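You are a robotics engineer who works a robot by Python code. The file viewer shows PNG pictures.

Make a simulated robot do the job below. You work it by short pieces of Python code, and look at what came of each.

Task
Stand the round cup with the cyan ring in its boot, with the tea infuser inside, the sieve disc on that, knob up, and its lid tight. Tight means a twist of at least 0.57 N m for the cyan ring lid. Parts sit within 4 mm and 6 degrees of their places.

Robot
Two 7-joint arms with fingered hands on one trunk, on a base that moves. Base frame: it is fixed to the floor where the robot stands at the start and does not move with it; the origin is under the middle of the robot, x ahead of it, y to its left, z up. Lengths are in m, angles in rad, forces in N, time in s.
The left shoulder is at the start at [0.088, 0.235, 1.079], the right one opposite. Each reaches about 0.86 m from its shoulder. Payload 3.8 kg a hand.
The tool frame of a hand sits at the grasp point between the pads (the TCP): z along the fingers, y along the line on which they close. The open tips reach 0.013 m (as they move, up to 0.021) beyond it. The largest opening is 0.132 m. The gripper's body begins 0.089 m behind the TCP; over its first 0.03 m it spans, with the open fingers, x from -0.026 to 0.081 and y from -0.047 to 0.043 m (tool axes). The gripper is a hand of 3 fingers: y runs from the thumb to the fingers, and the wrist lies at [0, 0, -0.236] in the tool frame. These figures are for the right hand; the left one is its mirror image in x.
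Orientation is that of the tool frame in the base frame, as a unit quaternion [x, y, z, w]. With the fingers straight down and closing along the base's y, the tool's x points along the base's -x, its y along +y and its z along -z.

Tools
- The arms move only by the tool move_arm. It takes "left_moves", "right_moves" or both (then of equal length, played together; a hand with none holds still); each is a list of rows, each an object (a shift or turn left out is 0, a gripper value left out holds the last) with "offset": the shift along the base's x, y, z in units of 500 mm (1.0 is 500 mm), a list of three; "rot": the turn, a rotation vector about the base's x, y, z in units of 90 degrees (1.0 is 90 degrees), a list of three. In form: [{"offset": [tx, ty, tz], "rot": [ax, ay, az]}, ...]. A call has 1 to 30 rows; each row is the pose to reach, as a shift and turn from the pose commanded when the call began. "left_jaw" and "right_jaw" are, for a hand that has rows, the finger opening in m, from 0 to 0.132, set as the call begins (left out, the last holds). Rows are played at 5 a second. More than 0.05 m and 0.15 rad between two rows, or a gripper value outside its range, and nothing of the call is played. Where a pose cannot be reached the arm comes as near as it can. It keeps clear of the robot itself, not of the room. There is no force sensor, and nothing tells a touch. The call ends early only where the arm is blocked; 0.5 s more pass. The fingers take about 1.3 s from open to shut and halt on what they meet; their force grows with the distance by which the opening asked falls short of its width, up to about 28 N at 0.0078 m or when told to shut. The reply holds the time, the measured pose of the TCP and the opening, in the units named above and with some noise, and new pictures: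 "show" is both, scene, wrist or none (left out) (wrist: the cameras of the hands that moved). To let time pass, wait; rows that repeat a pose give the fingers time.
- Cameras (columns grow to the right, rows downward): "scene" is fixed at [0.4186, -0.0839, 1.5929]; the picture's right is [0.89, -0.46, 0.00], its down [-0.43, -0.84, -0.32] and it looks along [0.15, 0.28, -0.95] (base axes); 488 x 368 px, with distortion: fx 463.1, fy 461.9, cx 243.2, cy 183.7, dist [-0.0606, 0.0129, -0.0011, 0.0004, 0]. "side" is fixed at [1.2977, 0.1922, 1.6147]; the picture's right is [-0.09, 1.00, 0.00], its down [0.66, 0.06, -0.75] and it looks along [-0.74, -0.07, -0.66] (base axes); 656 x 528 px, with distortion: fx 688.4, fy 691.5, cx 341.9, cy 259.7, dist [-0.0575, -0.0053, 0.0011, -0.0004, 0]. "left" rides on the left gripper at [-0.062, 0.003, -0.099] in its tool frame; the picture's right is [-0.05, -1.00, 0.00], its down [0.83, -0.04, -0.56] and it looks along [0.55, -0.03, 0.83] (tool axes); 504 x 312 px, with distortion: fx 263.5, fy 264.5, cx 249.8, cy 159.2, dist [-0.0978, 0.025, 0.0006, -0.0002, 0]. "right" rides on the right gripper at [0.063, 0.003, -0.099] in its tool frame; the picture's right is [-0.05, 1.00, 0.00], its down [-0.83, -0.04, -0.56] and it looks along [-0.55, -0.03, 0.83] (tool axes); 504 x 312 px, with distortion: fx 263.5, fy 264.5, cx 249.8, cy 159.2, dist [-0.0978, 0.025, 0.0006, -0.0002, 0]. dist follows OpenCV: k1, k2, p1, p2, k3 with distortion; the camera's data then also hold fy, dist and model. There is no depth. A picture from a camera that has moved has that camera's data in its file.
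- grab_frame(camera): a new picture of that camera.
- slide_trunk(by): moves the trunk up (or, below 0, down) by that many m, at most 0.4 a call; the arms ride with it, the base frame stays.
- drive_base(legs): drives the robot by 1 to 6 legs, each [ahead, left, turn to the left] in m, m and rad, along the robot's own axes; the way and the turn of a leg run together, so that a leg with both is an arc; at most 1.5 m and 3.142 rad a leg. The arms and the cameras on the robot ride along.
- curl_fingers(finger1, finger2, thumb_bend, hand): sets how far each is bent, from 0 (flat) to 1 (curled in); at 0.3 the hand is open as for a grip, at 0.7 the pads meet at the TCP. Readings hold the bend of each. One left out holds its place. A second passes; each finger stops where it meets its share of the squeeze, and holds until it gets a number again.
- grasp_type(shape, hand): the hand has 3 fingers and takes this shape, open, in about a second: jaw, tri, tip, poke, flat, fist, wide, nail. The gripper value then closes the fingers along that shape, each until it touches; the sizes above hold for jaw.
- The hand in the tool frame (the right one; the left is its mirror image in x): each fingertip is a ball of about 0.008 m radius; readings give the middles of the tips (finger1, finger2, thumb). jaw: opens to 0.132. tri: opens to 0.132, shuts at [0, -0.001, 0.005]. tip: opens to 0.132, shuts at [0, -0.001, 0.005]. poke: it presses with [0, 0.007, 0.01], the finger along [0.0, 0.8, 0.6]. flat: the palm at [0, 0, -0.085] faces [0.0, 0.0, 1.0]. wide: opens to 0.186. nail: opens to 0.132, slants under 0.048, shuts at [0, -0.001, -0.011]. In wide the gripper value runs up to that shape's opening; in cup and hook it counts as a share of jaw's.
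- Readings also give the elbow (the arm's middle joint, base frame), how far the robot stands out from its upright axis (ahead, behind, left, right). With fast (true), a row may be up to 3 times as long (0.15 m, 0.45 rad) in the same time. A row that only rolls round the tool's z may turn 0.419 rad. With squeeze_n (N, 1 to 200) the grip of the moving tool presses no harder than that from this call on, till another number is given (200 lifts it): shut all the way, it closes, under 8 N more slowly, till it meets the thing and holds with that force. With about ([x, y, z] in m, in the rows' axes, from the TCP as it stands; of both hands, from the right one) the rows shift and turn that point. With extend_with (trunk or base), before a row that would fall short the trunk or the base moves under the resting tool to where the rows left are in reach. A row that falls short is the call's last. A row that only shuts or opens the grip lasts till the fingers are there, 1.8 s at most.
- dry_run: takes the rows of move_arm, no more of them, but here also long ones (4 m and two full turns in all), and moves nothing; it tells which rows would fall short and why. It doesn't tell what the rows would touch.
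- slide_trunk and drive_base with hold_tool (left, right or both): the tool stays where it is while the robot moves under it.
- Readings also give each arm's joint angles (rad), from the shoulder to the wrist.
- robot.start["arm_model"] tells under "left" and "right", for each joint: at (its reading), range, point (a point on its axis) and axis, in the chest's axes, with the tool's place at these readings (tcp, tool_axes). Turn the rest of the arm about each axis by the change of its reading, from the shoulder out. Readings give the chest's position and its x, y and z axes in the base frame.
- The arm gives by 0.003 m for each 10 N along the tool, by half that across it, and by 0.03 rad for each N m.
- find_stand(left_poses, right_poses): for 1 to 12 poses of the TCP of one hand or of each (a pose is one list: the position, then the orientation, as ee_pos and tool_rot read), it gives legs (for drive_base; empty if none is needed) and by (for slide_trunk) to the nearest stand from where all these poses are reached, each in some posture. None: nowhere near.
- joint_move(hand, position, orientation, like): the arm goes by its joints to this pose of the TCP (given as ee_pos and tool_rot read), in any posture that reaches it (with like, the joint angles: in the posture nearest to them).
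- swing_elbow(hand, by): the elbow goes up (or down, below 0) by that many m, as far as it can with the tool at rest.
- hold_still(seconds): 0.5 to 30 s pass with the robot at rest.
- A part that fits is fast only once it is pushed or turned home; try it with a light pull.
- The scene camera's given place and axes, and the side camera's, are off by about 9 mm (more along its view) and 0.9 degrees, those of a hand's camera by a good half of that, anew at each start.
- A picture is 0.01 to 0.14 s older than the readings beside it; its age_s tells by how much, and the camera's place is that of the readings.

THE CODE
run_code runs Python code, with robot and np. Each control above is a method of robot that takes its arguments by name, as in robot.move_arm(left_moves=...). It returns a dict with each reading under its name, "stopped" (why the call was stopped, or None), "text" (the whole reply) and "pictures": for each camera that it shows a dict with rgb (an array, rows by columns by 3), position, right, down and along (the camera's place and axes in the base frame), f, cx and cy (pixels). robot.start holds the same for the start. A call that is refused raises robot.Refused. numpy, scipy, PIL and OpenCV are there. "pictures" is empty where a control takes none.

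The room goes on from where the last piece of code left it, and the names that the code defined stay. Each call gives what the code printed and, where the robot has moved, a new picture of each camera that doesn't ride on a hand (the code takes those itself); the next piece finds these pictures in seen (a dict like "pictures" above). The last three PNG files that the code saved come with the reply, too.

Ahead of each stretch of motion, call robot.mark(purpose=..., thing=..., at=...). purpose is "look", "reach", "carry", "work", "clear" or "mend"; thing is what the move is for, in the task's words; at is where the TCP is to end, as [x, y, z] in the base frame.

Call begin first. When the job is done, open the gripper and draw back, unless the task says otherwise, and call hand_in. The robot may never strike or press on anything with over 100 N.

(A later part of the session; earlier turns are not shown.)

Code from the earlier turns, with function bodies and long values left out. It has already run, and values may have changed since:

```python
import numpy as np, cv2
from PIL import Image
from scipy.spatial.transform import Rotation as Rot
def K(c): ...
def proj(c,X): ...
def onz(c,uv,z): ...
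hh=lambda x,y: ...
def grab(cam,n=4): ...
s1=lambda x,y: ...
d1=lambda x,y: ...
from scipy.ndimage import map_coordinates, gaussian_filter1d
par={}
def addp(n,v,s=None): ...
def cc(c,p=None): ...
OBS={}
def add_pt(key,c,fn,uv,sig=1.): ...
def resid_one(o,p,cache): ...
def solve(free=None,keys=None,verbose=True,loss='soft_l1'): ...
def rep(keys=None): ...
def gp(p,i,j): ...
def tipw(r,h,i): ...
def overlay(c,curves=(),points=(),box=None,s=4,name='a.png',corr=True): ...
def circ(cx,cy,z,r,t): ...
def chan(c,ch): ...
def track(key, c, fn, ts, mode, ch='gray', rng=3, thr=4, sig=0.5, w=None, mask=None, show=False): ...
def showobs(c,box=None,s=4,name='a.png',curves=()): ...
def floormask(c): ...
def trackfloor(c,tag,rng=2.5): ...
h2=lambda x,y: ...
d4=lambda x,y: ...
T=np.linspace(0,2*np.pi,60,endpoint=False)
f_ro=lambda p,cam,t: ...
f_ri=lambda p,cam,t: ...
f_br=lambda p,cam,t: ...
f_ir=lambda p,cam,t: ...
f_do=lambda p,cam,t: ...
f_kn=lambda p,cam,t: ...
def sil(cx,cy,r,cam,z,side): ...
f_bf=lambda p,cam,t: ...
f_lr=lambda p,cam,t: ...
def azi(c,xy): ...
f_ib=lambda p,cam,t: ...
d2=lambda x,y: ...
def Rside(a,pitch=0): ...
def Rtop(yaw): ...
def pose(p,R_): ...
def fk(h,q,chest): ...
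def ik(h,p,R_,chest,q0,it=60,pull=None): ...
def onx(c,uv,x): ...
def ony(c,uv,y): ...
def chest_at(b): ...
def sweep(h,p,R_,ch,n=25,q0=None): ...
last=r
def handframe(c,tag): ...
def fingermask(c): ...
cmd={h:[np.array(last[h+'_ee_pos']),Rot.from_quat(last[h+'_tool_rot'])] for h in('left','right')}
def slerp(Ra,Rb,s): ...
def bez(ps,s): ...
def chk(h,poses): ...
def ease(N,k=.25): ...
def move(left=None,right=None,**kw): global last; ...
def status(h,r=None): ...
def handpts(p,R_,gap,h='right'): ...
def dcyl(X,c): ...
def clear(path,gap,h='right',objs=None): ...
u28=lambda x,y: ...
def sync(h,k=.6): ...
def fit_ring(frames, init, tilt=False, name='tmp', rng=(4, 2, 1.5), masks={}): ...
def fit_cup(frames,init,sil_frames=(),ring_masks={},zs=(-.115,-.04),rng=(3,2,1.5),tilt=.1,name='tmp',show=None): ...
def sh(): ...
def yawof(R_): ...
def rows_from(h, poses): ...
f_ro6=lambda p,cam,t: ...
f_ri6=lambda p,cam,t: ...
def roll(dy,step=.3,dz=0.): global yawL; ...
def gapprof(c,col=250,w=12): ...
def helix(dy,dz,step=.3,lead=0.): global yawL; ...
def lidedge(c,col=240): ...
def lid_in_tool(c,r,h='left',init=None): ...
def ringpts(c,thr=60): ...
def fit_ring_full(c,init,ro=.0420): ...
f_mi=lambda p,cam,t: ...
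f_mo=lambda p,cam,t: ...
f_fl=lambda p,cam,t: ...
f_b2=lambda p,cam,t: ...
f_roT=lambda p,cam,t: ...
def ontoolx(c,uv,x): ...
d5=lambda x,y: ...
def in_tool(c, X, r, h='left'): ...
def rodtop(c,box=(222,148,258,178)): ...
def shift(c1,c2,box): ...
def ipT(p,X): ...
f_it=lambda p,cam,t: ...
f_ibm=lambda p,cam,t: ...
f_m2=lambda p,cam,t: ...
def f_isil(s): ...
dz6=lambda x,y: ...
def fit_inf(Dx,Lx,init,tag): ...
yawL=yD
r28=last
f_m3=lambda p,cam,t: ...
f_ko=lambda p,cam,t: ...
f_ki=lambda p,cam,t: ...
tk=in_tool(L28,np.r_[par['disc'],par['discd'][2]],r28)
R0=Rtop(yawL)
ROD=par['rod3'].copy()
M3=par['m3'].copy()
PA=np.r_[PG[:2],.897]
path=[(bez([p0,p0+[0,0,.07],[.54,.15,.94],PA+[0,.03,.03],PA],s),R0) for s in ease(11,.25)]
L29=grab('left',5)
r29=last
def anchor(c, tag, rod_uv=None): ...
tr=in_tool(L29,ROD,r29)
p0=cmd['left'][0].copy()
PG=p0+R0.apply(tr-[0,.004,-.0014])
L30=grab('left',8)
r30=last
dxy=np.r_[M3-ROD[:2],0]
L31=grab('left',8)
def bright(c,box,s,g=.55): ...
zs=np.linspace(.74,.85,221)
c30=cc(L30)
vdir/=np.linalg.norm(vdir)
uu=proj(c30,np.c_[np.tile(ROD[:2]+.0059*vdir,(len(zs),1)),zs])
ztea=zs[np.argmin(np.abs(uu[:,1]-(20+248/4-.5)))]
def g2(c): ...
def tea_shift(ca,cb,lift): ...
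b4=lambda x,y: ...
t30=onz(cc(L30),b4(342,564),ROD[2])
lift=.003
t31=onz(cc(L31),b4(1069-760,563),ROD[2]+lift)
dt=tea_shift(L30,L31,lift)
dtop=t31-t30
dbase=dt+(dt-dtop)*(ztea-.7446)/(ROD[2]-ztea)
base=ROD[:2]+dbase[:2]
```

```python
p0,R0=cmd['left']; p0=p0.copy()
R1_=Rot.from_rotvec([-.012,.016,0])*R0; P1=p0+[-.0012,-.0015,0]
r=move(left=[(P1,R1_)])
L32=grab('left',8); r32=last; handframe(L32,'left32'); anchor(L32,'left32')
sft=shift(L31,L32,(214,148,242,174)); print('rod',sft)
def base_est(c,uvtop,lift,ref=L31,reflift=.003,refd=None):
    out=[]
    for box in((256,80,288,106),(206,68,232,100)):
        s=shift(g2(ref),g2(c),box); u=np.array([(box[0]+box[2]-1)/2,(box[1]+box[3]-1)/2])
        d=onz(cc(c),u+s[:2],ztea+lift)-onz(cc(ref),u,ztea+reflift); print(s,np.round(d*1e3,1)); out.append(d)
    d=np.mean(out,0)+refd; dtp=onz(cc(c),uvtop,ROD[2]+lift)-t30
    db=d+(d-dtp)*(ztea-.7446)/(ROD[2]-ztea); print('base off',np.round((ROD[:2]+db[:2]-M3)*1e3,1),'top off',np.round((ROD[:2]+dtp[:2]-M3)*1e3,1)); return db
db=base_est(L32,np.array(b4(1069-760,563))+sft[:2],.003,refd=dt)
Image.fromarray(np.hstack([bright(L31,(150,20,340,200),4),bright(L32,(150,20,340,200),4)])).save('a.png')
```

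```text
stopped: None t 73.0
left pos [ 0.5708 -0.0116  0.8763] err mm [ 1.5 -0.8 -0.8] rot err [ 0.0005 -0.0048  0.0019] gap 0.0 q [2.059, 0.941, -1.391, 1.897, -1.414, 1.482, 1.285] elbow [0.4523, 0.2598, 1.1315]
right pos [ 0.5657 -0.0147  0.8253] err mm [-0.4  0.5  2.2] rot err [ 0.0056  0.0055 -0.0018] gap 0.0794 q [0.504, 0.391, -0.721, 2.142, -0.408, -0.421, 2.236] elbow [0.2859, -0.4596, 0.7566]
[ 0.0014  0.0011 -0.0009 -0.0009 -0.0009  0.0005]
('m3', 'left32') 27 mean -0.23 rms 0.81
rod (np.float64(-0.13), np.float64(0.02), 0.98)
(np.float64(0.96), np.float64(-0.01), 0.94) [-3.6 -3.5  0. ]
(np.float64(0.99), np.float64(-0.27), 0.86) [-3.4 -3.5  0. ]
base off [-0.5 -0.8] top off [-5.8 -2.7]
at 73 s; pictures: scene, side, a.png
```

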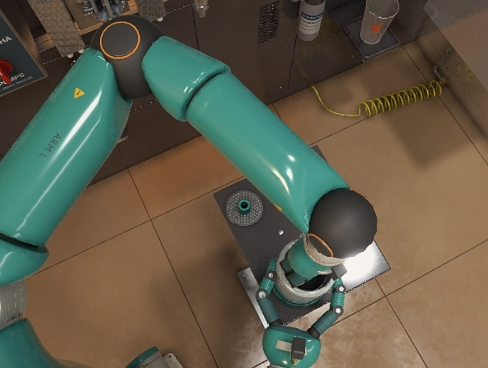

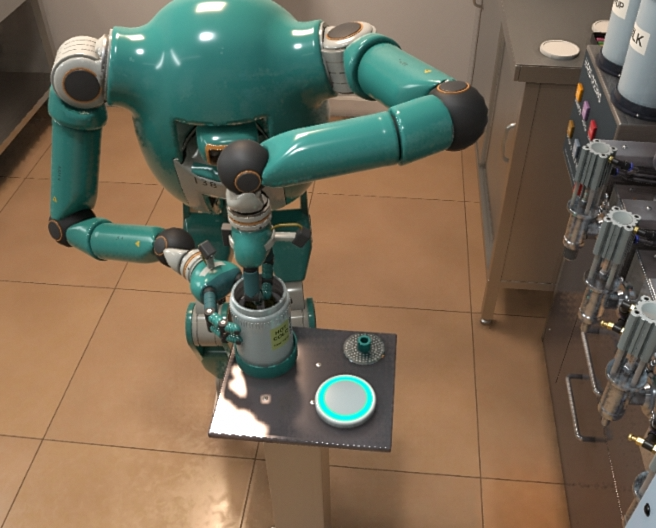

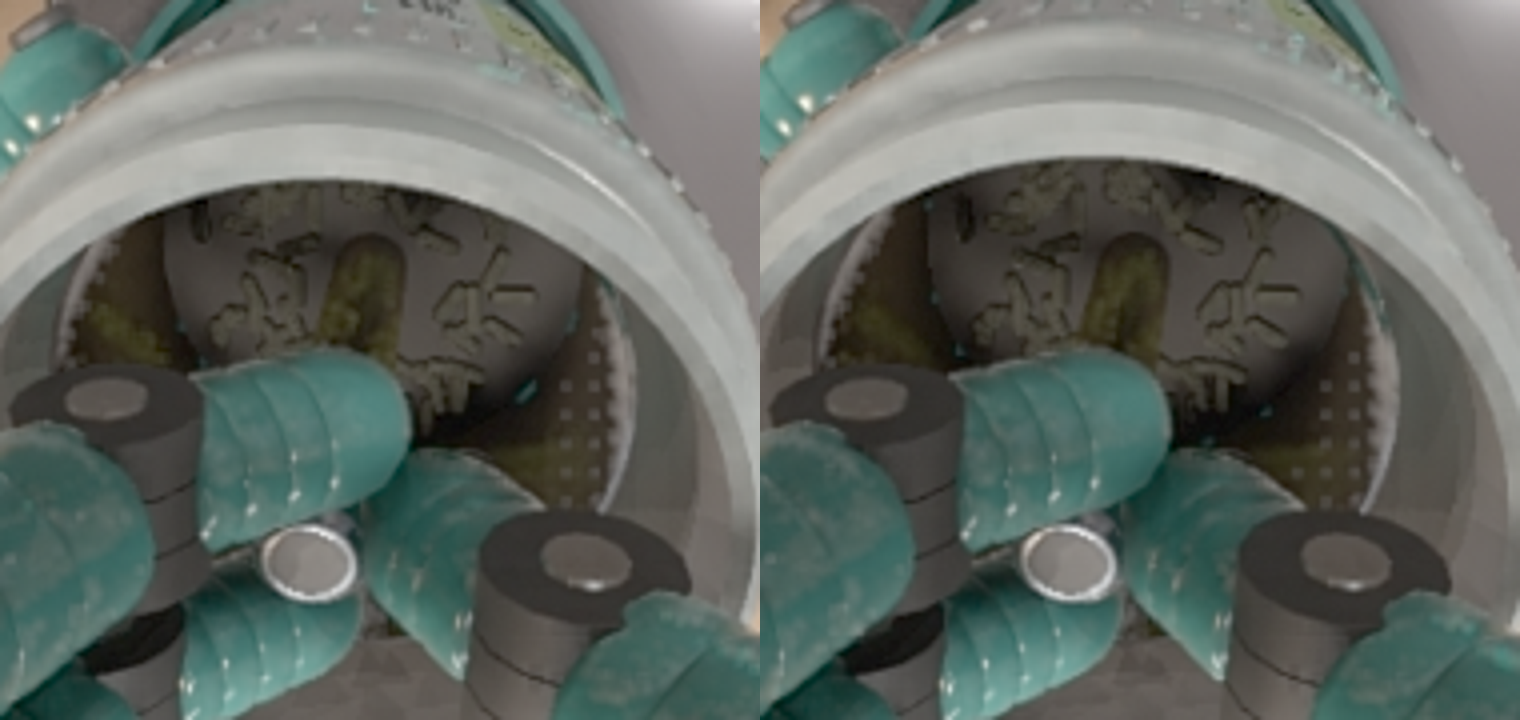

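```python
p0,R0=cmd['left']; p0=p0.copy()
r=move(left=[(p0-[0,0,.003],R0)])
p0=cmd['left'][0].copy(); PU=np.r_[p0[:2],.905]
robot.mark(purpose='clear',thing='tea infuser',at=[float(v) for v in PU])
pth=[(p0+[0,0,.0005],R0),(p0+[0,0,.001],R0),(p0+[0,0,.004],R0),(p0+[0,0,.016],slerp(R0,Rtop(yawL),.5)),(PU,Rtop(yawL))]
r=move(left=pth,left_jaw=.018)
L33,D33=grab('left',6),grab('side',5); r33=last; handframe(L33,'left33'); anchor(L33,'left33')
showobs(L33,(130,0,370,220),5,'a.png',[circ(*M3,ROD[2],.005,T),circ(*M3,ROD[2]-.0307,.0356,T)]);
```

```text
stopped: None t 73.6
left pos [ 0.5704 -0.0121  0.8733] err mm [ 1.1 -1.3 -0.8] rot err [ 0.0019 -0.0034  0.0019] gap 0.0 q [2.056, 0.939, -1.407, 1.897, -1.417, 1.466, 1.283] elbow [0.4538, 0.2633, 1.1368]
right pos [ 0.5657 -0.0147  0.8253] err mm [-0.4  0.5  2.2] rot err [ 0.0069  0.0061 -0.0005] gap 0.0794 q [0.497, 0.389, -0.719, 2.135, -0.414, -0.412, 2.239] elbow [0.279, -0.4579, 0.7579]
stopped: None t 75.6
left pos [ 0.5697 -0.0116  0.9048] err mm [ 0.4 -0.8 -0.2] rot err [-0.0014 -0.0043  0.0047] gap 0.0167 q [2.107, 0.949, -1.375, 1.897, -1.377, 1.515, 1.288] elbow [0.4493, 0.2605, 1.151]
right pos [ 0.5655 -0.0149  0.8253] err mm [-0.6  0.3  2.2] rot err [ 0.0043  0.0049 -0.0031] gap 0.0792 q [0.496, 0.387, -0.719, 2.135, -0.414, -0.412, 2.238] elbow [0.279, -0.4579, 0.7579]
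[-0.0014 -0.0007  0.      0.0013  0.     -0.0009]
('m3', 'left33') 39 mean 0.05 rms 0.14
at 76 s; pictures: scene, side, a.png
```

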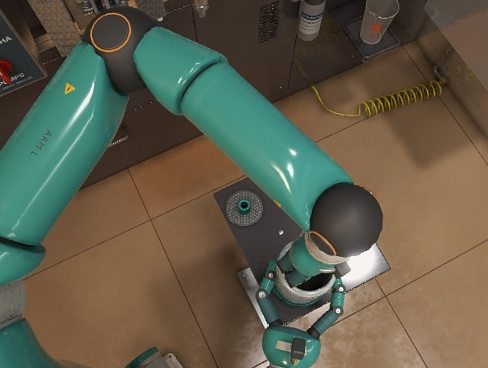

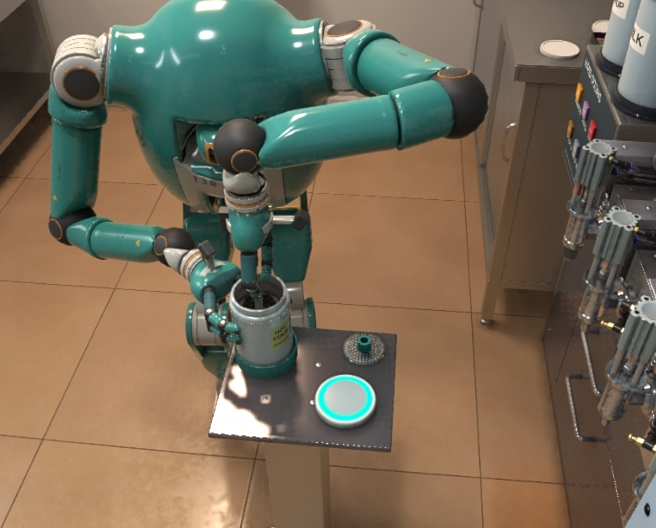

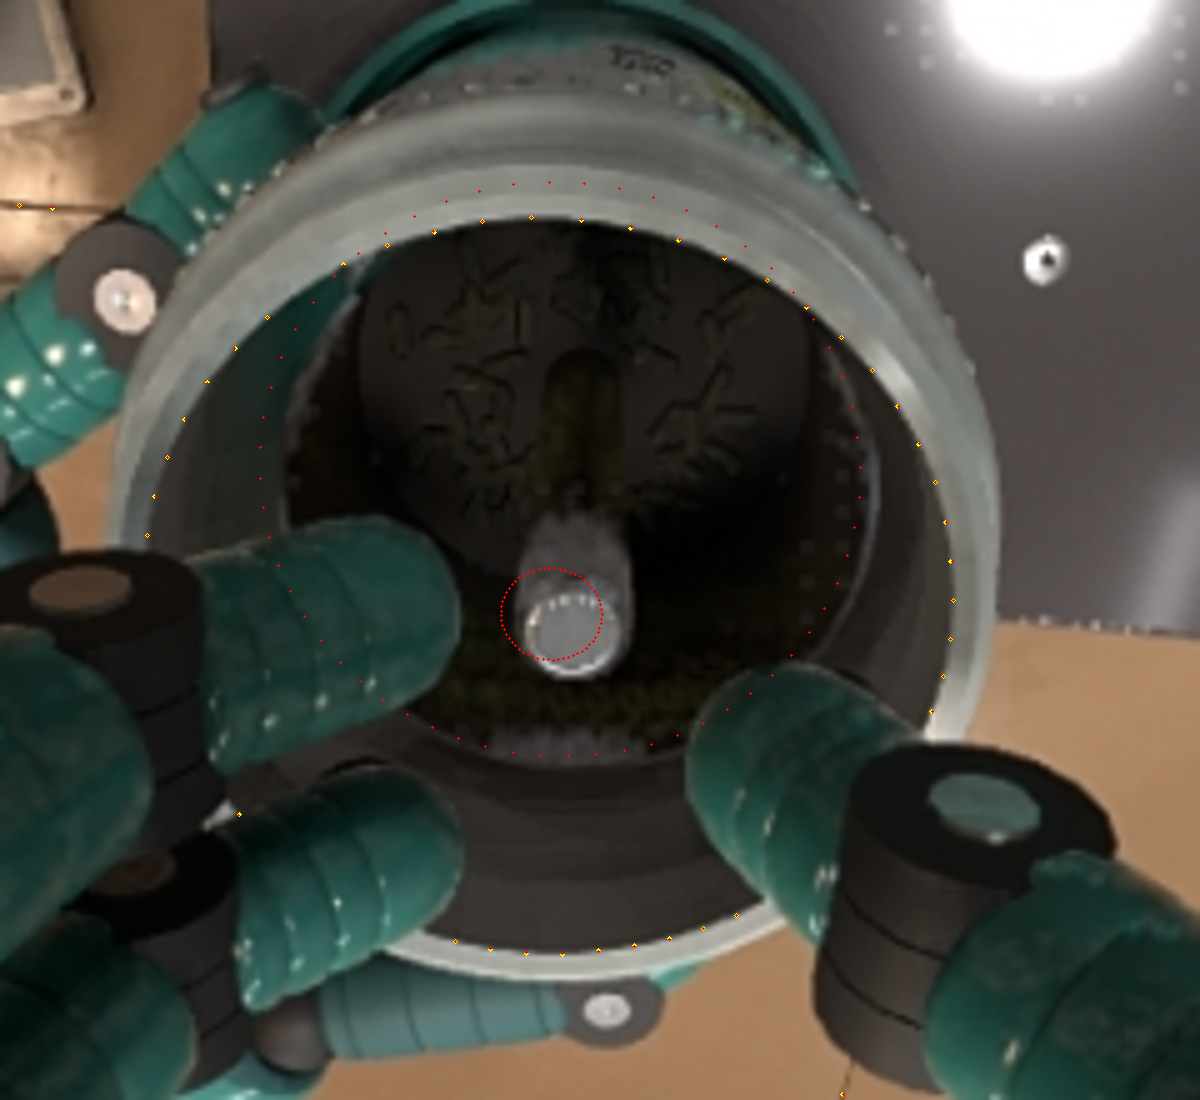

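```python
L34,D34=grab('left',8),grab('side',6); handframe(L34,'left34'); anchor(L34,'left34')
print(shift(L33,L34,(232,114,258,138)))
t=onz(cc(L34),(130+573/5-.5,633/5-.5),ROD[2]); print('top off',(t[:2]-M3)*1e3)
addp('rim4',[*M3,ROD[2]-.0307],[.01,.01,.0005])
f_r4=lambda p,cam,t:circ(*p['rim4'],.0356,t)
for rg in(5,3,1.5):
    track(('rim4',),g2(L34) and L34,f_r4,azi(L34,M3)+np.r_[np.linspace(.9,1.6,10),np.linspace(-2,-1,12),np.linspace(2.85,3.45,8)],'bright','gray',rng=rg,thr=4); solve(['rim4'],[('rim4',)],verbose=False)
print('rim off',(par['rim4'][:2]-M3)*1e3); rep([('rim4',)])
def tea_shift2(ca,cb):
    for box in((256,82,286,108),(205,68,232,102)):
        u=np.array([(box[0]+box[2]-1)/2,(box[1]+box[3]-1)/2]); X=onz(cc(ca),u,ztea); v=proj(cc(cb),X)[0]
        # rectify both onto the tea plane
        g=np.arange(-.03,.03,.0004); XX,YY=np.meshgrid(g,g); W=np.c_[XX.ravel()+ROD[0],YY.ravel()+ROD[1],np.full(XX.size,ztea)]
    ims=[]
    for c in(ca,cb):
        uv=proj(cc(c),W); ims.append(map_coordinates(g2(c)['img'].mean(2),[uv[:,1],uv[:,0]],order=1).reshape(XX.shape).astype(np.float32))
    return ims
ims=tea_shift2(L29,L34)
hp=[i-cv2.GaussianBlur(i,(0,0),6) for i in ims]
for box in((100,45,135,110),(12,50,50,110)):
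    print(np.array(shift({'img':np.dstack([hp[0]]*3)},{'img':np.dstack([hp[1]]*3)},box))*[.4,.4,1])
Image.fromarray(cv2.resize(np.clip(np.hstack(ims)*2.2,0,255).astype(np.uint8),None,fx=4,fy=4)).save('a.png')
showobs(L34,(130,0,370,220),5,'b.png',[circ(*par['rim4'][:2],ROD[2],.005,T)]);
```

```text
[-0.0014 -0.0007  0.      0.0013  0.     -0.0009]
('m3', 'left34') 39 mean 0.05 rms 0.14
(np.float64(0.0), np.float64(0.01), 1.0)
top off [ 2.26680893 -1.77738486]
rim off [ 2.4516123  -1.54685385]
('rim4',) 24 mean 0.39 rms 0.64
[1.384 1.416 0.78 ]
[1.456 2.2   0.71 ]
at 76 s; pictures: a.png, b.png
```

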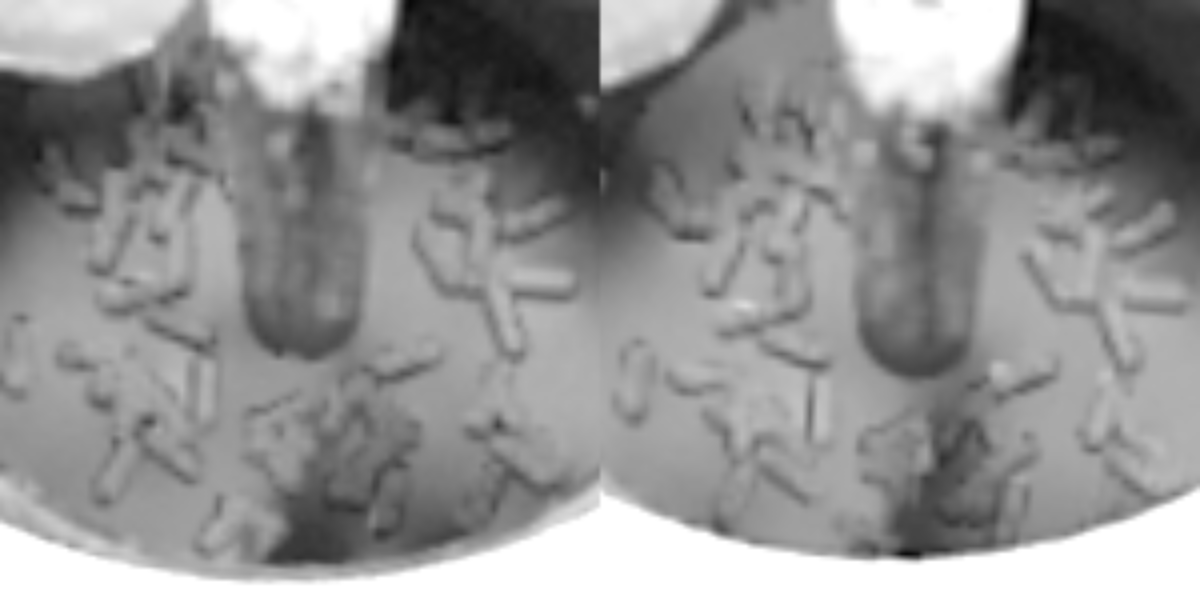

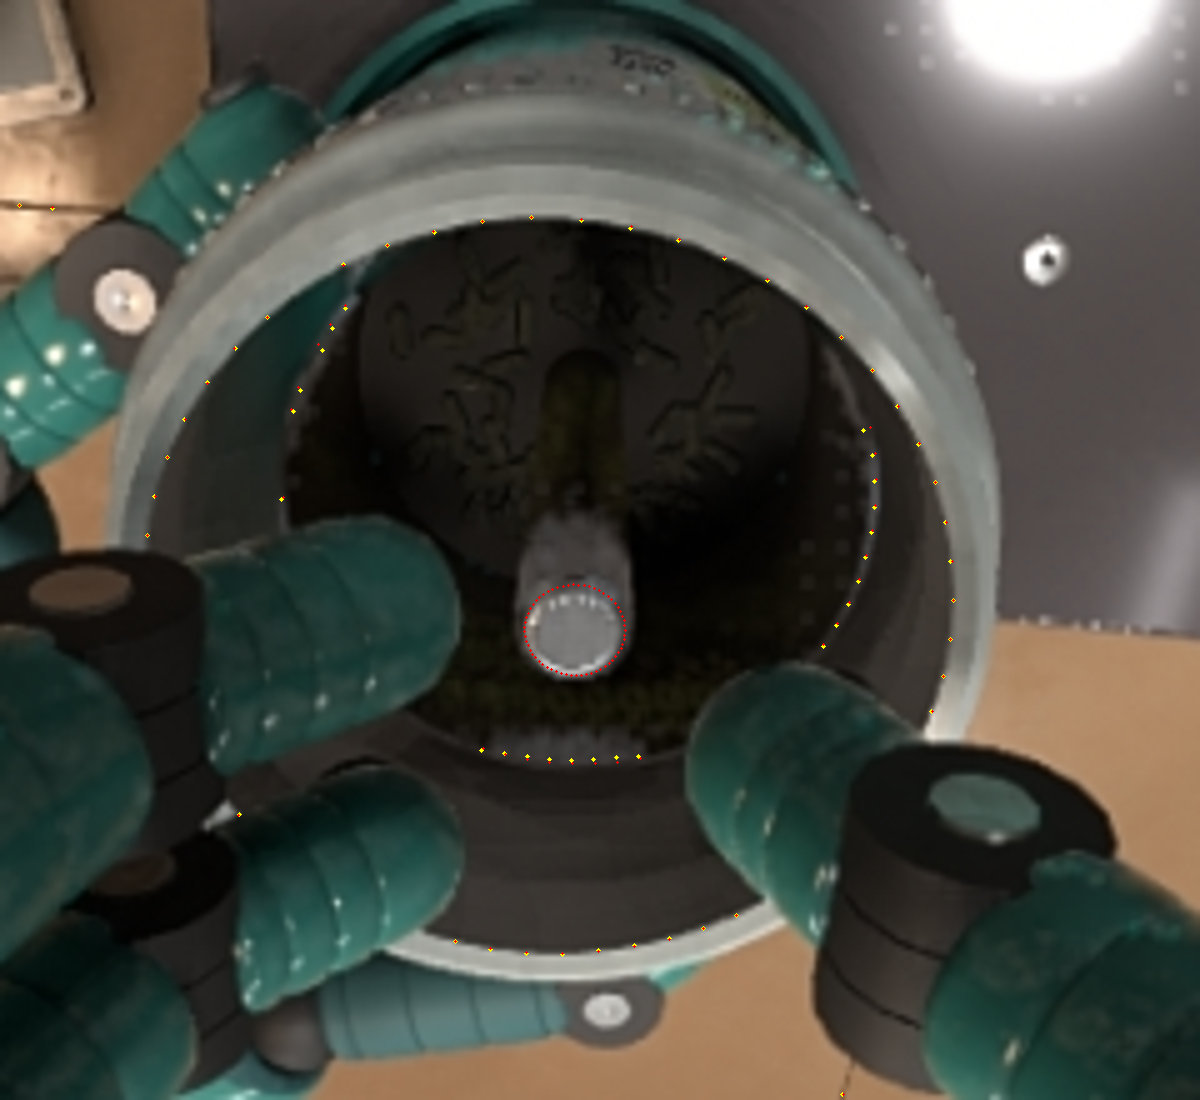

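```python
p0,R0=cmd['left']; p0=p0.copy(); R0=Rtop(yawL)
PG=np.array(r28['left_ee_pos'])+R0.apply(tk-[0,.0015,-.001])-[.0003,.0002,.0006]; print(PG)
path=[(bez([p0,p0+[0,.04,.02],[.54,.16,.94],PG+[0,0,.10],PG+[0,0,.04],PG],s),R0) for s in ease(14,.3)]
print(chk('left',path),clear(path[:-3],.036,'left'))
robot.mark(purpose='reach',thing='sieve disc',at=[float(v) for v in PG])
r=move(left=path,left_jaw=.036)
L35,S35,D35=grab('left',3),grab('scene',6),grab('side',6)
overlay(L35,[f_ki(par,None,T[::2])],[(tipw(last,'left',i),.008) for i in range(3)],(120,30,380,240),4.5,'a.png')
overlay(S35,[f_m3(par,None,T),circ(*par['rim4'],.0356,T)],(),(260,220,360,320),9,'b.png');
```

```text
[0.54155872 0.15259882 0.75391269]
(14, np.float64(0.029831076591647927), 0.0) {'cup': np.float64(0.0106), 'boot': np.float64(0.0972), 'disc': np.float64(0.0175), 'lid': np.float64(0.0441), 'rthumb': np.float64(0.0527)}
stopped: None t 78.8
left pos [0.5429 0.1516 0.7543] err mm [ 1.3 -1.   0.4] rot err [ 0.     -0.0028  0.0047] gap 0.0346 q [1.735, 1.318, -1.492, 2.032, -1.663, 1.246, 1.009] elbow [0.3582, 0.366, 1.0875]
right pos [ 0.5656 -0.0149  0.8253] err mm [-0.5  0.3  2.2] rot err [ 0.0043  0.0049 -0.0005] gap 0.0792 q [0.503, 0.393, -0.721, 2.142, -0.412, -0.422, 2.239] elbow [0.2873, -0.4562, 0.755]
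at 79 s; pictures: scene, side, a.png, b.png
```

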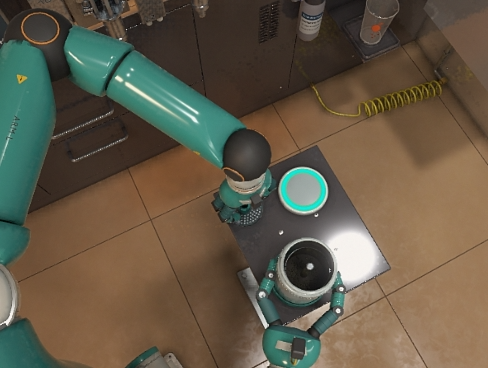

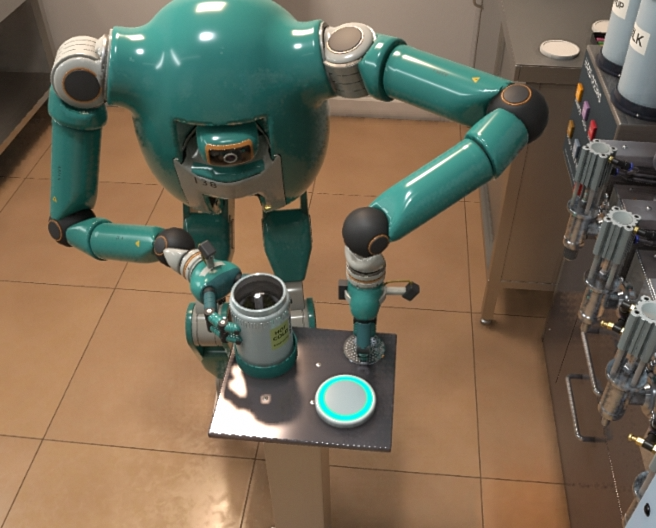

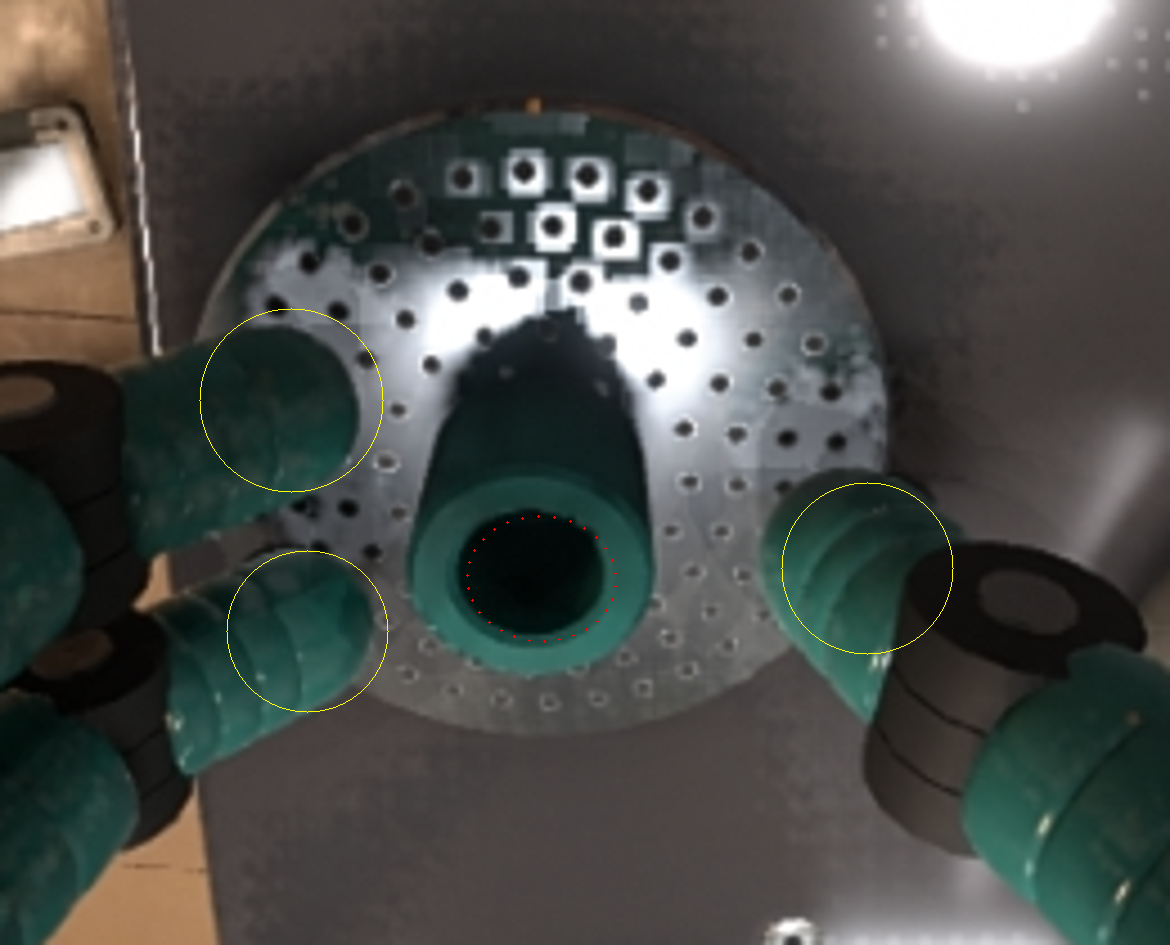

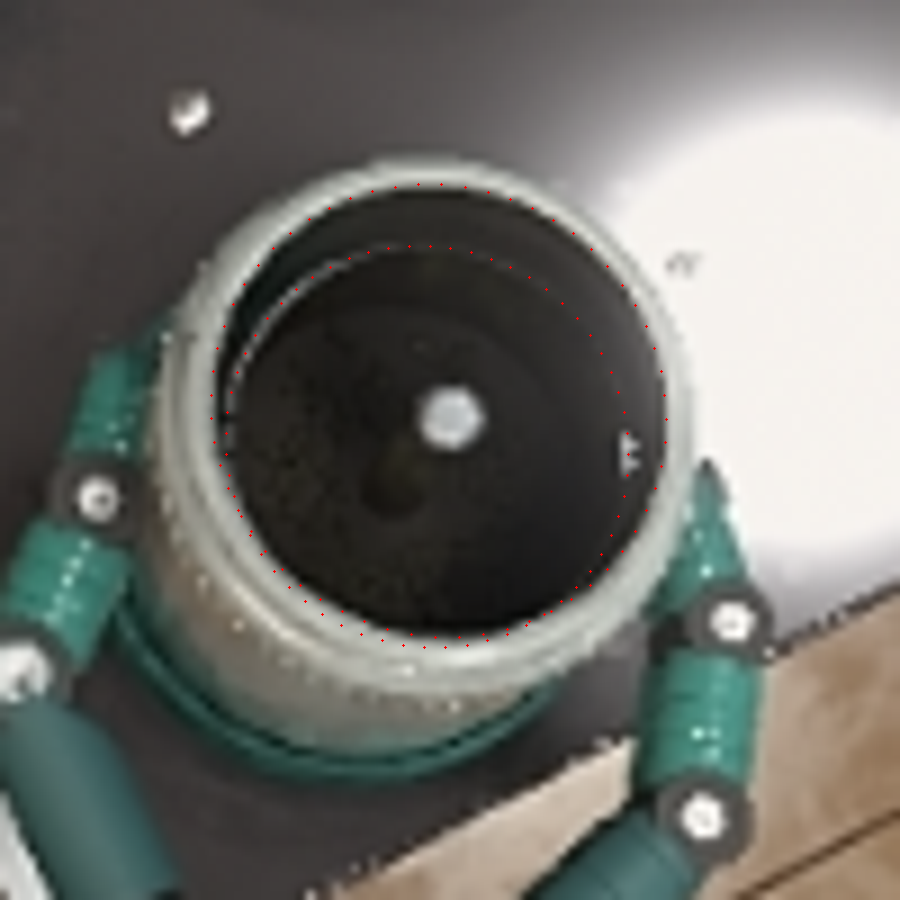

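```python
r=move(left=[(PG,R0)],left_jaw=0.0,squeeze_n=8)
print(last['left_fingertips'])
L36=grab('left',4); r36=last
def fit_disc(c,r,init_tool,name='dk',rngs=(8,4,2,1.5)):
    Rl=Rot.from_quat(r['left_tool_rot']); tcp=np.array(r['left_ee_pos'])
    addp(name,np.r_[tcp+Rl.apply(init_tool),0,0],[.01,.01,.01,.05,.05])
    tf=lambda p,X:Rot.from_rotvec([p[name][3],p[name][4],0]).apply(X)+p[name][:3]
    a=azi(c,par[name][:2]); hz=par['discd'][2]-par['discd'][0]
    for rg in rngs:
        track((name,'ki'),c,lambda p,cam,t:tf(p,circ(0,0,0,p['knobd'][1],t)),T[::2],'up','green',rng=rg,thr=4)
        track((name,'ko'),c,lambda p,cam,t:tf(p,circ(0,0,0,p['knobd'][0],t)),a+np.linspace(-.7,.7,10),'down','green',rng=min(rg,3),thr=3)
        track((name,'do'),c,lambda p,cam,t:tf(p,circ(0,0,-hz,p['discd'][1],t)),a+np.r_[np.linspace(-1.35,1.1,30),np.linspace(2.75,3.5,10)],'edge','gray',rng=min(rg,3),thr=5)
        ks=[k for k in OBS if k[0]==name]; solve([name],ks,verbose=False)
    rep(ks); v=par[name]; print('knob top',np.round(v,4),'disc bottom',np.round(tf(par,[0,0,-hz-.0015]),4)); return v.copy(),tf(par,[0,0,-hz-.0015])
v,b=fit_disc(L36,r36,[0,.003,-.0014])
print('in tool',in_tool(L36,v[:3],r36),in_tool(L36,b,r36))
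showobs(L36,(120,30,380,240),4.5,'a.png');
```

```text
stopped: None t 80.1
left pos [0.5425 0.1518 0.7538] err mm [ 0.9 -0.8 -0.1] rot err [ 0.     -0.0028  0.0047] gap 0.0136 q [1.735, 1.318, -1.492, 2.033, -1.665, 1.244, 1.009] elbow [0.3575, 0.369, 1.0883]
right pos [ 0.5656 -0.0149  0.8253] err mm [-0.5  0.3  2.2] rot err [0.0056 0.0055 0.0008] gap 0.0792 q [0.503, 0.393, -0.721, 2.142, -0.412, -0.422, 2.239] elbow [0.2873, -0.4562, 0.755]
[[-0.0123, 0.0138, 0.0049], [0.0117, 0.0126, 0.0048], [0.0001, -0.0174, 0.004]]
('dk', 'ki') 27 mean 0.25 rms 0.35
('dk', 'ko') 10 mean 0.06 rms 0.18
('dk', 'do') 26 mean -0.05 rms 0.50
knob top [0.5399 0.1529 0.7563 0.0014 0.0086] disc bottom [0.5397 0.1529 0.7348]
in tool [-0.00117277  0.00255291 -0.00249665] [-0.00121024  0.0027977   0.01897914]
at 80 s; pictures: scene, side, a.png
```

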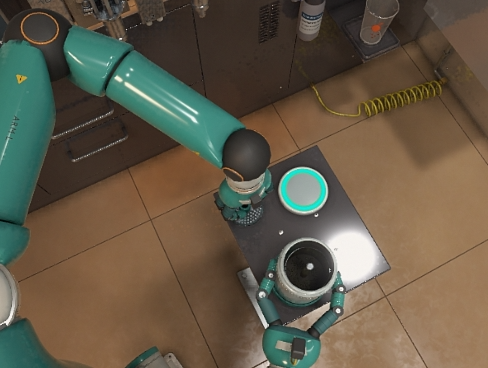

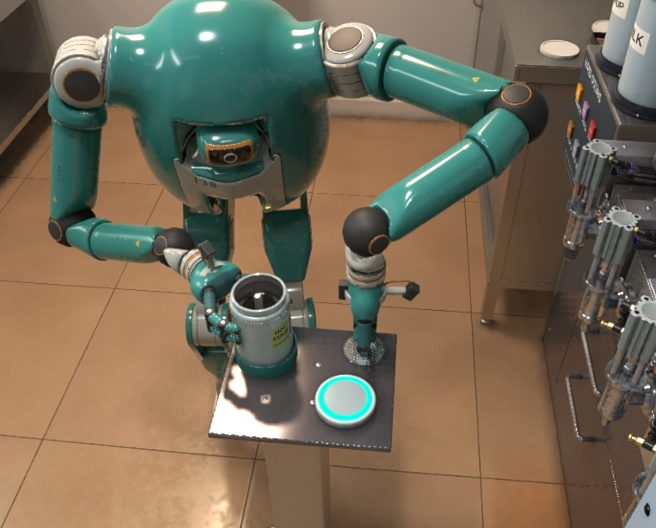

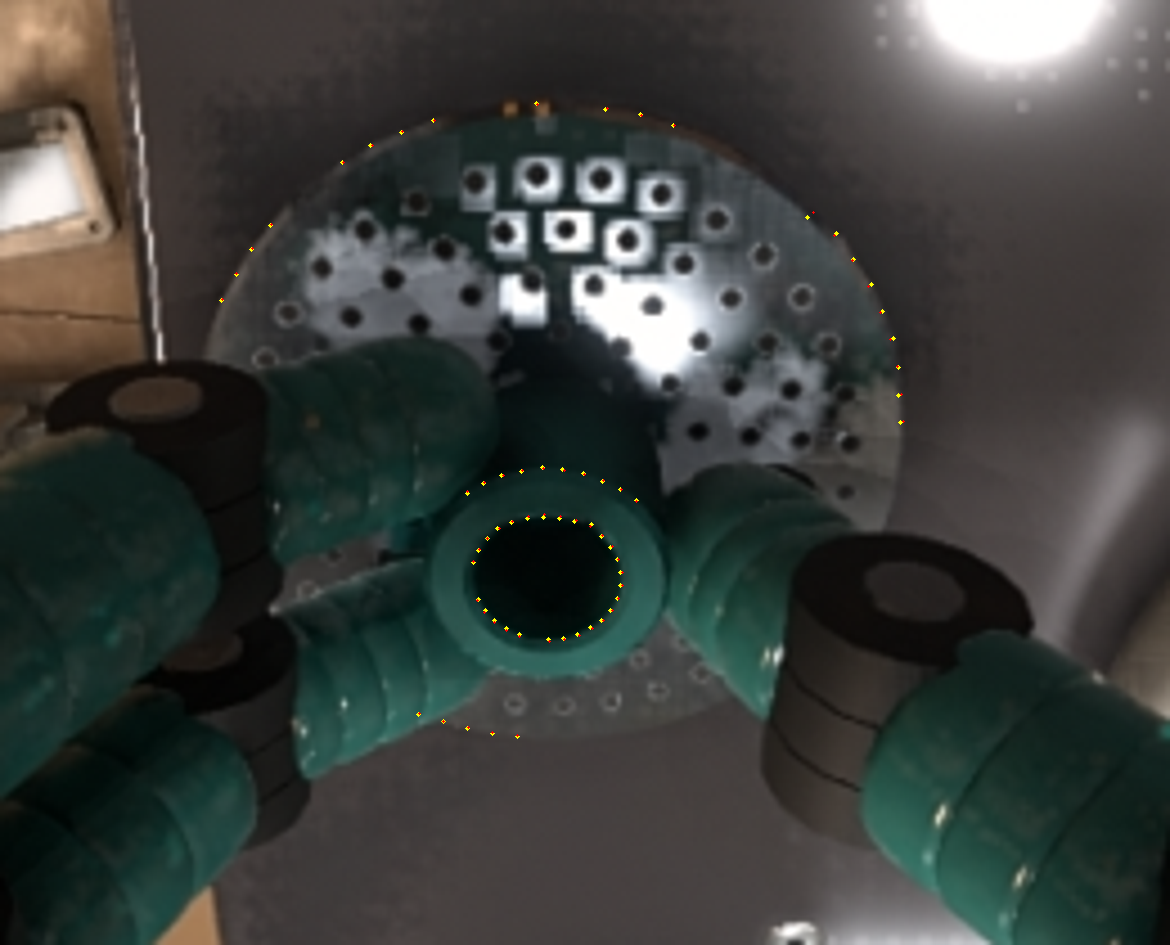

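```python
for k in [k for k in OBS if k[0] in('dk','rim4') or any(t in k for t in('left29','left30','left31','left32','left33','left34'))]: OBS.pop(k)
addp('m4',par['m3'],.005); f_m4=lambda p,cam,t:circ(*p['m4'],p['mouth'][2],p['mouth'][3],t)
for k,c in(('S35',S35),('D35',D35)): track(('m4',k),c,f_m4,T,'up','gray',rng=2,thr=10)
solve(['m4'],[k for k in OBS if k[0]=='m4'])
M4=par['m4'].copy(); RODxy=onz(cc(S35),(260+451/9-.5,220+418/9-.5),ROD[2])[:2]; print('rod',RODxy,(RODxy-M4)*1e3)
bt=np.array([-.001,.0028,.019])
p0,R0=cmd['left']; p0=p0.copy()
PE=np.r_[M4,.8895]-R0.apply(bt)
ctrl=[p0,p0+[0,0,.06],p0+[0,0,.16],[.55,.10,.95],PE+[0,.01,.025],PE]
path=[(bez(ctrl,s),R0) for s in ease(16,.3)]
b=np.array([p+R0.apply(bt) for p,_ in path]); print(chk('left',path)); print(np.round(np.c_[np.hypot(*(b[:,:2]-M4).T)-.084,b[:,2]],3).T)
robot.mark(purpose='carry',thing='sieve disc',at=[float(v) for v in PE])
r=move(left=path)
L37,D37,S37=grab('left',6),grab('side',5),grab('scene',4); r37=last; handframe(L37,'left37')
overlay(L37,[f_m4(par,None,T)],(),(110,0,390,240),4.5,'a.png');overlay(D37,[f_m4(par,None,T)],(),(205,230,315,340),8,'b.png');overlay(S37,[f_m4(par,None,T)],(),(260,220,360,320),8,'c.png');
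```

```text
m4 [ 0.5673 -0.011 ] +- [0.0003 0.0002]
rod [ 0.56941697 -0.01262534] [ 2.07656287 -1.60039524]
(16, np.float64(0.026315958224966657), 0.0)
[[ 0.083  0.083  0.082  0.079  0.074  0.065  0.052  0.037  0.018 -0.003 -0.025 -0.047 -0.065 -0.077 -0.082 -0.084]
 [ 0.743  0.757  0.777  0.803  0.829  0.853  0.873  0.888  0.9    0.907  0.909  0.908  0.903  0.898  0.893  0.89 ]]
stopped: None t 83.7
left pos [ 0.5715 -0.0119  0.9077] err mm [ 1.3  0.  -0.8] rot err [ 0.     -0.0028  0.0047] gap 0.0132 q [2.136, 0.953, -1.384, 1.89, -1.356, 1.518, 1.285] elbow [0.4505, 0.2601, 1.1513]
right pos [ 0.5657 -0.0148  0.8253] err mm [-0.4  0.4  2.2] rot err [ 0.0043  0.0049 -0.0005] gap 0.0792 q [0.51, 0.394, -0.721, 2.149, -0.408, -0.429, 2.238] elbow [0.2866, -0.4607, 0.7522]
at 84 s; pictures: scene, side, a.png, b.png, c.png
```

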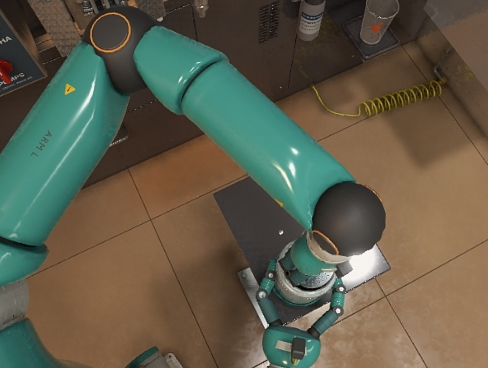

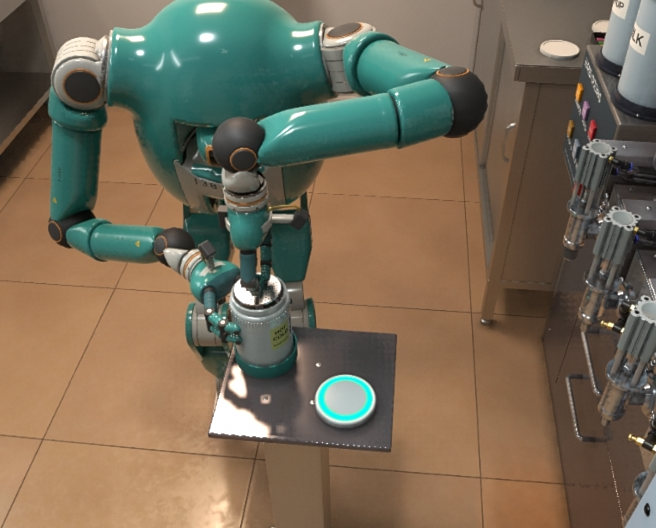

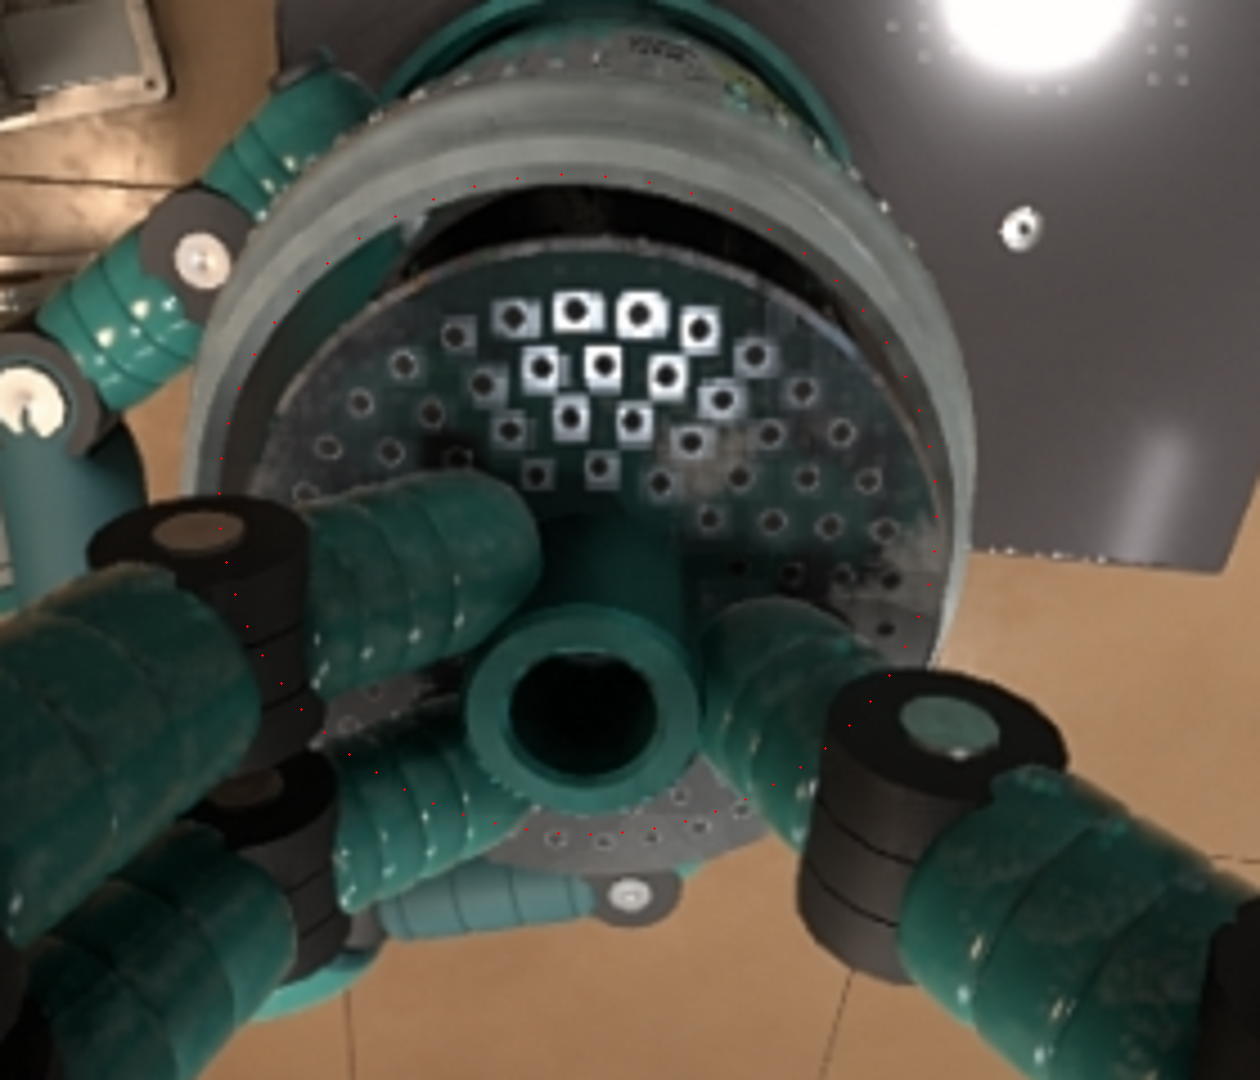

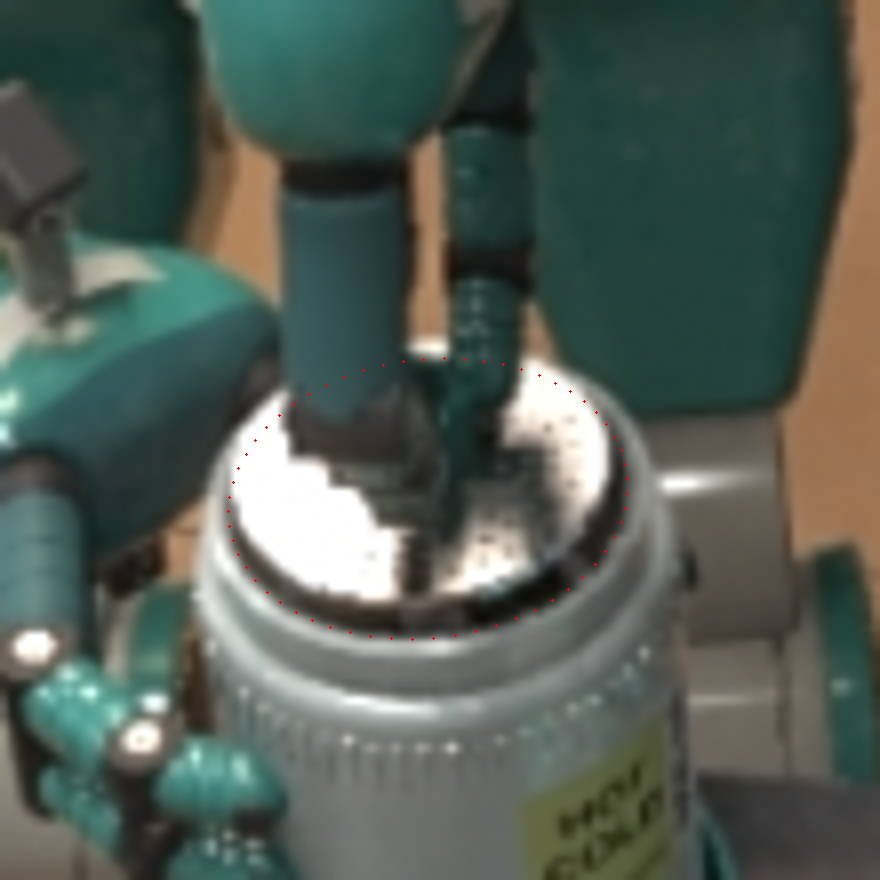

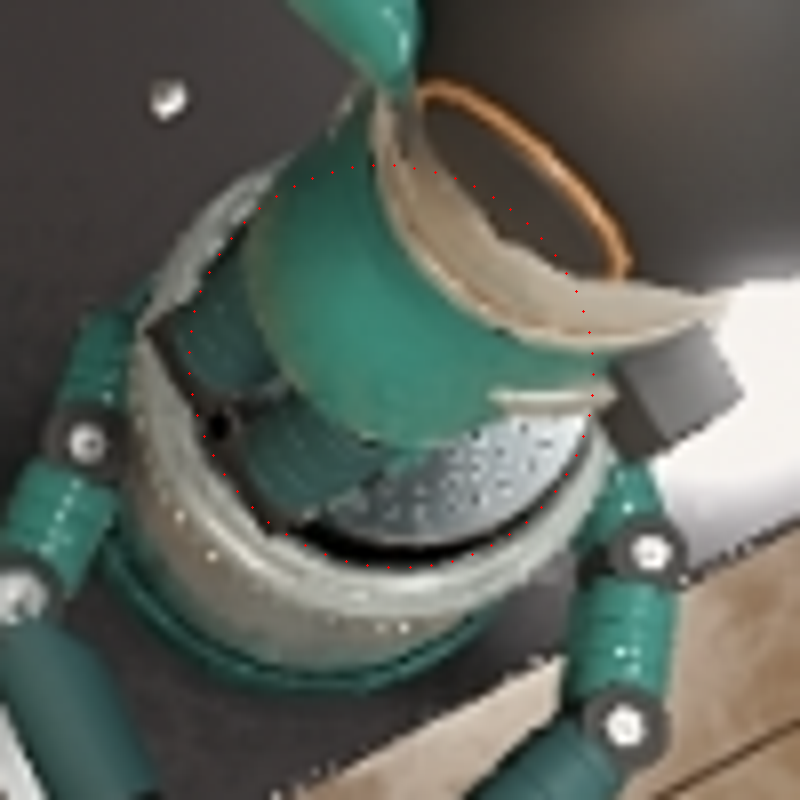

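```python
def fit_disc2(Lx,Dx,Sx,r,tag,arcs=True):
    for k in [k for k in OBS if k[0]=='dk']: OBS.pop(k)
    name='dk'; Rl=Rot.from_quat(r['left_tool_rot']); tcp=np.array(r['left_ee_pos'])
    addp(name,np.r_[tcp+Rl.apply([-.001,.0025,-.0025]),0,0],[.005,.005,.003,.03,.03])
    tf=lambda p,X:Rot.from_rotvec([p[name][3],p[name][4],0]).apply(X)+p[name][:3]
    a=azi(Lx,par[name][:2]); hz=par['discd'][2]-par['discd'][0]; fdo=lambda p,cam,t:tf(p,circ(0,0,-hz,p['discd'][1],t))
    trackfloor(Lx,tag,2)
    for rg in(4,2.5,1.5):
        track((name,'m'),Lx,f_m4,a+np.linspace(-1.25,1.25,30),'up','gray',rng=rg,thr=8)
        track((name,'ki'),Lx,lambda p,cam,t:tf(p,circ(0,0,0,p['knobd'][1],t)),T[::2],'up','green',rng=rg,thr=4)
        track((name,'ko'),Lx,lambda p,cam,t:tf(p,circ(0,0,0,p['knobd'][0],t)),a+np.linspace(-.7,.7,10),'down','green',rng=min(rg,3),thr=3)
        track((name,'do'),Lx,fdo,a+np.linspace(-1.1,1.0,24),'down','gray',rng=min(rg,2.5),thr=4)
        if Dx is not None: track((name,'doD'),Dx,fdo,azi(Dx,M4)+np.linspace(-1.5,1.7,26),'down','gray',rng=1.5,thr=20,sig=1.)
        if Sx is not None: track((name,'doS'),Sx,fdo,azi(Sx,M4)+np.linspace(0.3,1.8,14),'down','gray',rng=1.5,thr=10)
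        ks=[k for k in OBS if k[0]==name or tag in k]; solve([name,'n_'+tag],ks,verbose=False)
    rep([k for k in ks if k[0]==name]); v=par[name]; b=tf(par,[0,0,-hz-.0015])
    print('knob top',np.round(v,4),'disc bottom',np.round(b,4),'off mouth',np.round((b[:2]-M4)*1e3,1),'n',np.round(par['n_'+tag],4)); return b
b=fit_disc2(L37,D37,S37,r37,'left37')
showobs(L37,(110,0,390,240),4.5,'a.png');showobs(D37,(215,255,305,320),10,'b.png');showobs(S37,(270,230,350,310),9,'c.png');
```

```text
('dk', 'm') 26 mean 0.12 rms 0.22
('dk', 'ki') 30 mean 0.13 rms 0.28
('dk', 'ko') 8 mean -0.09 rms 0.15
('dk', 'do') 24 mean -0.15 rms 0.25
('dk', 'doD') 25 mean -0.23 rms 0.42
('dk', 'doS') 14 mean -0.36 rms 0.42
knob top [ 0.5692 -0.0112  0.9095  0.0192 -0.0065] disc bottom [ 0.5694 -0.0108  0.888 ] off mouth [2.  0.2] n [ 0.0011 -0.0002 -0.0004  0.0003 -0.0006 -0.0003]
at 84 s; pictures: a.png, b.png, c.png
```

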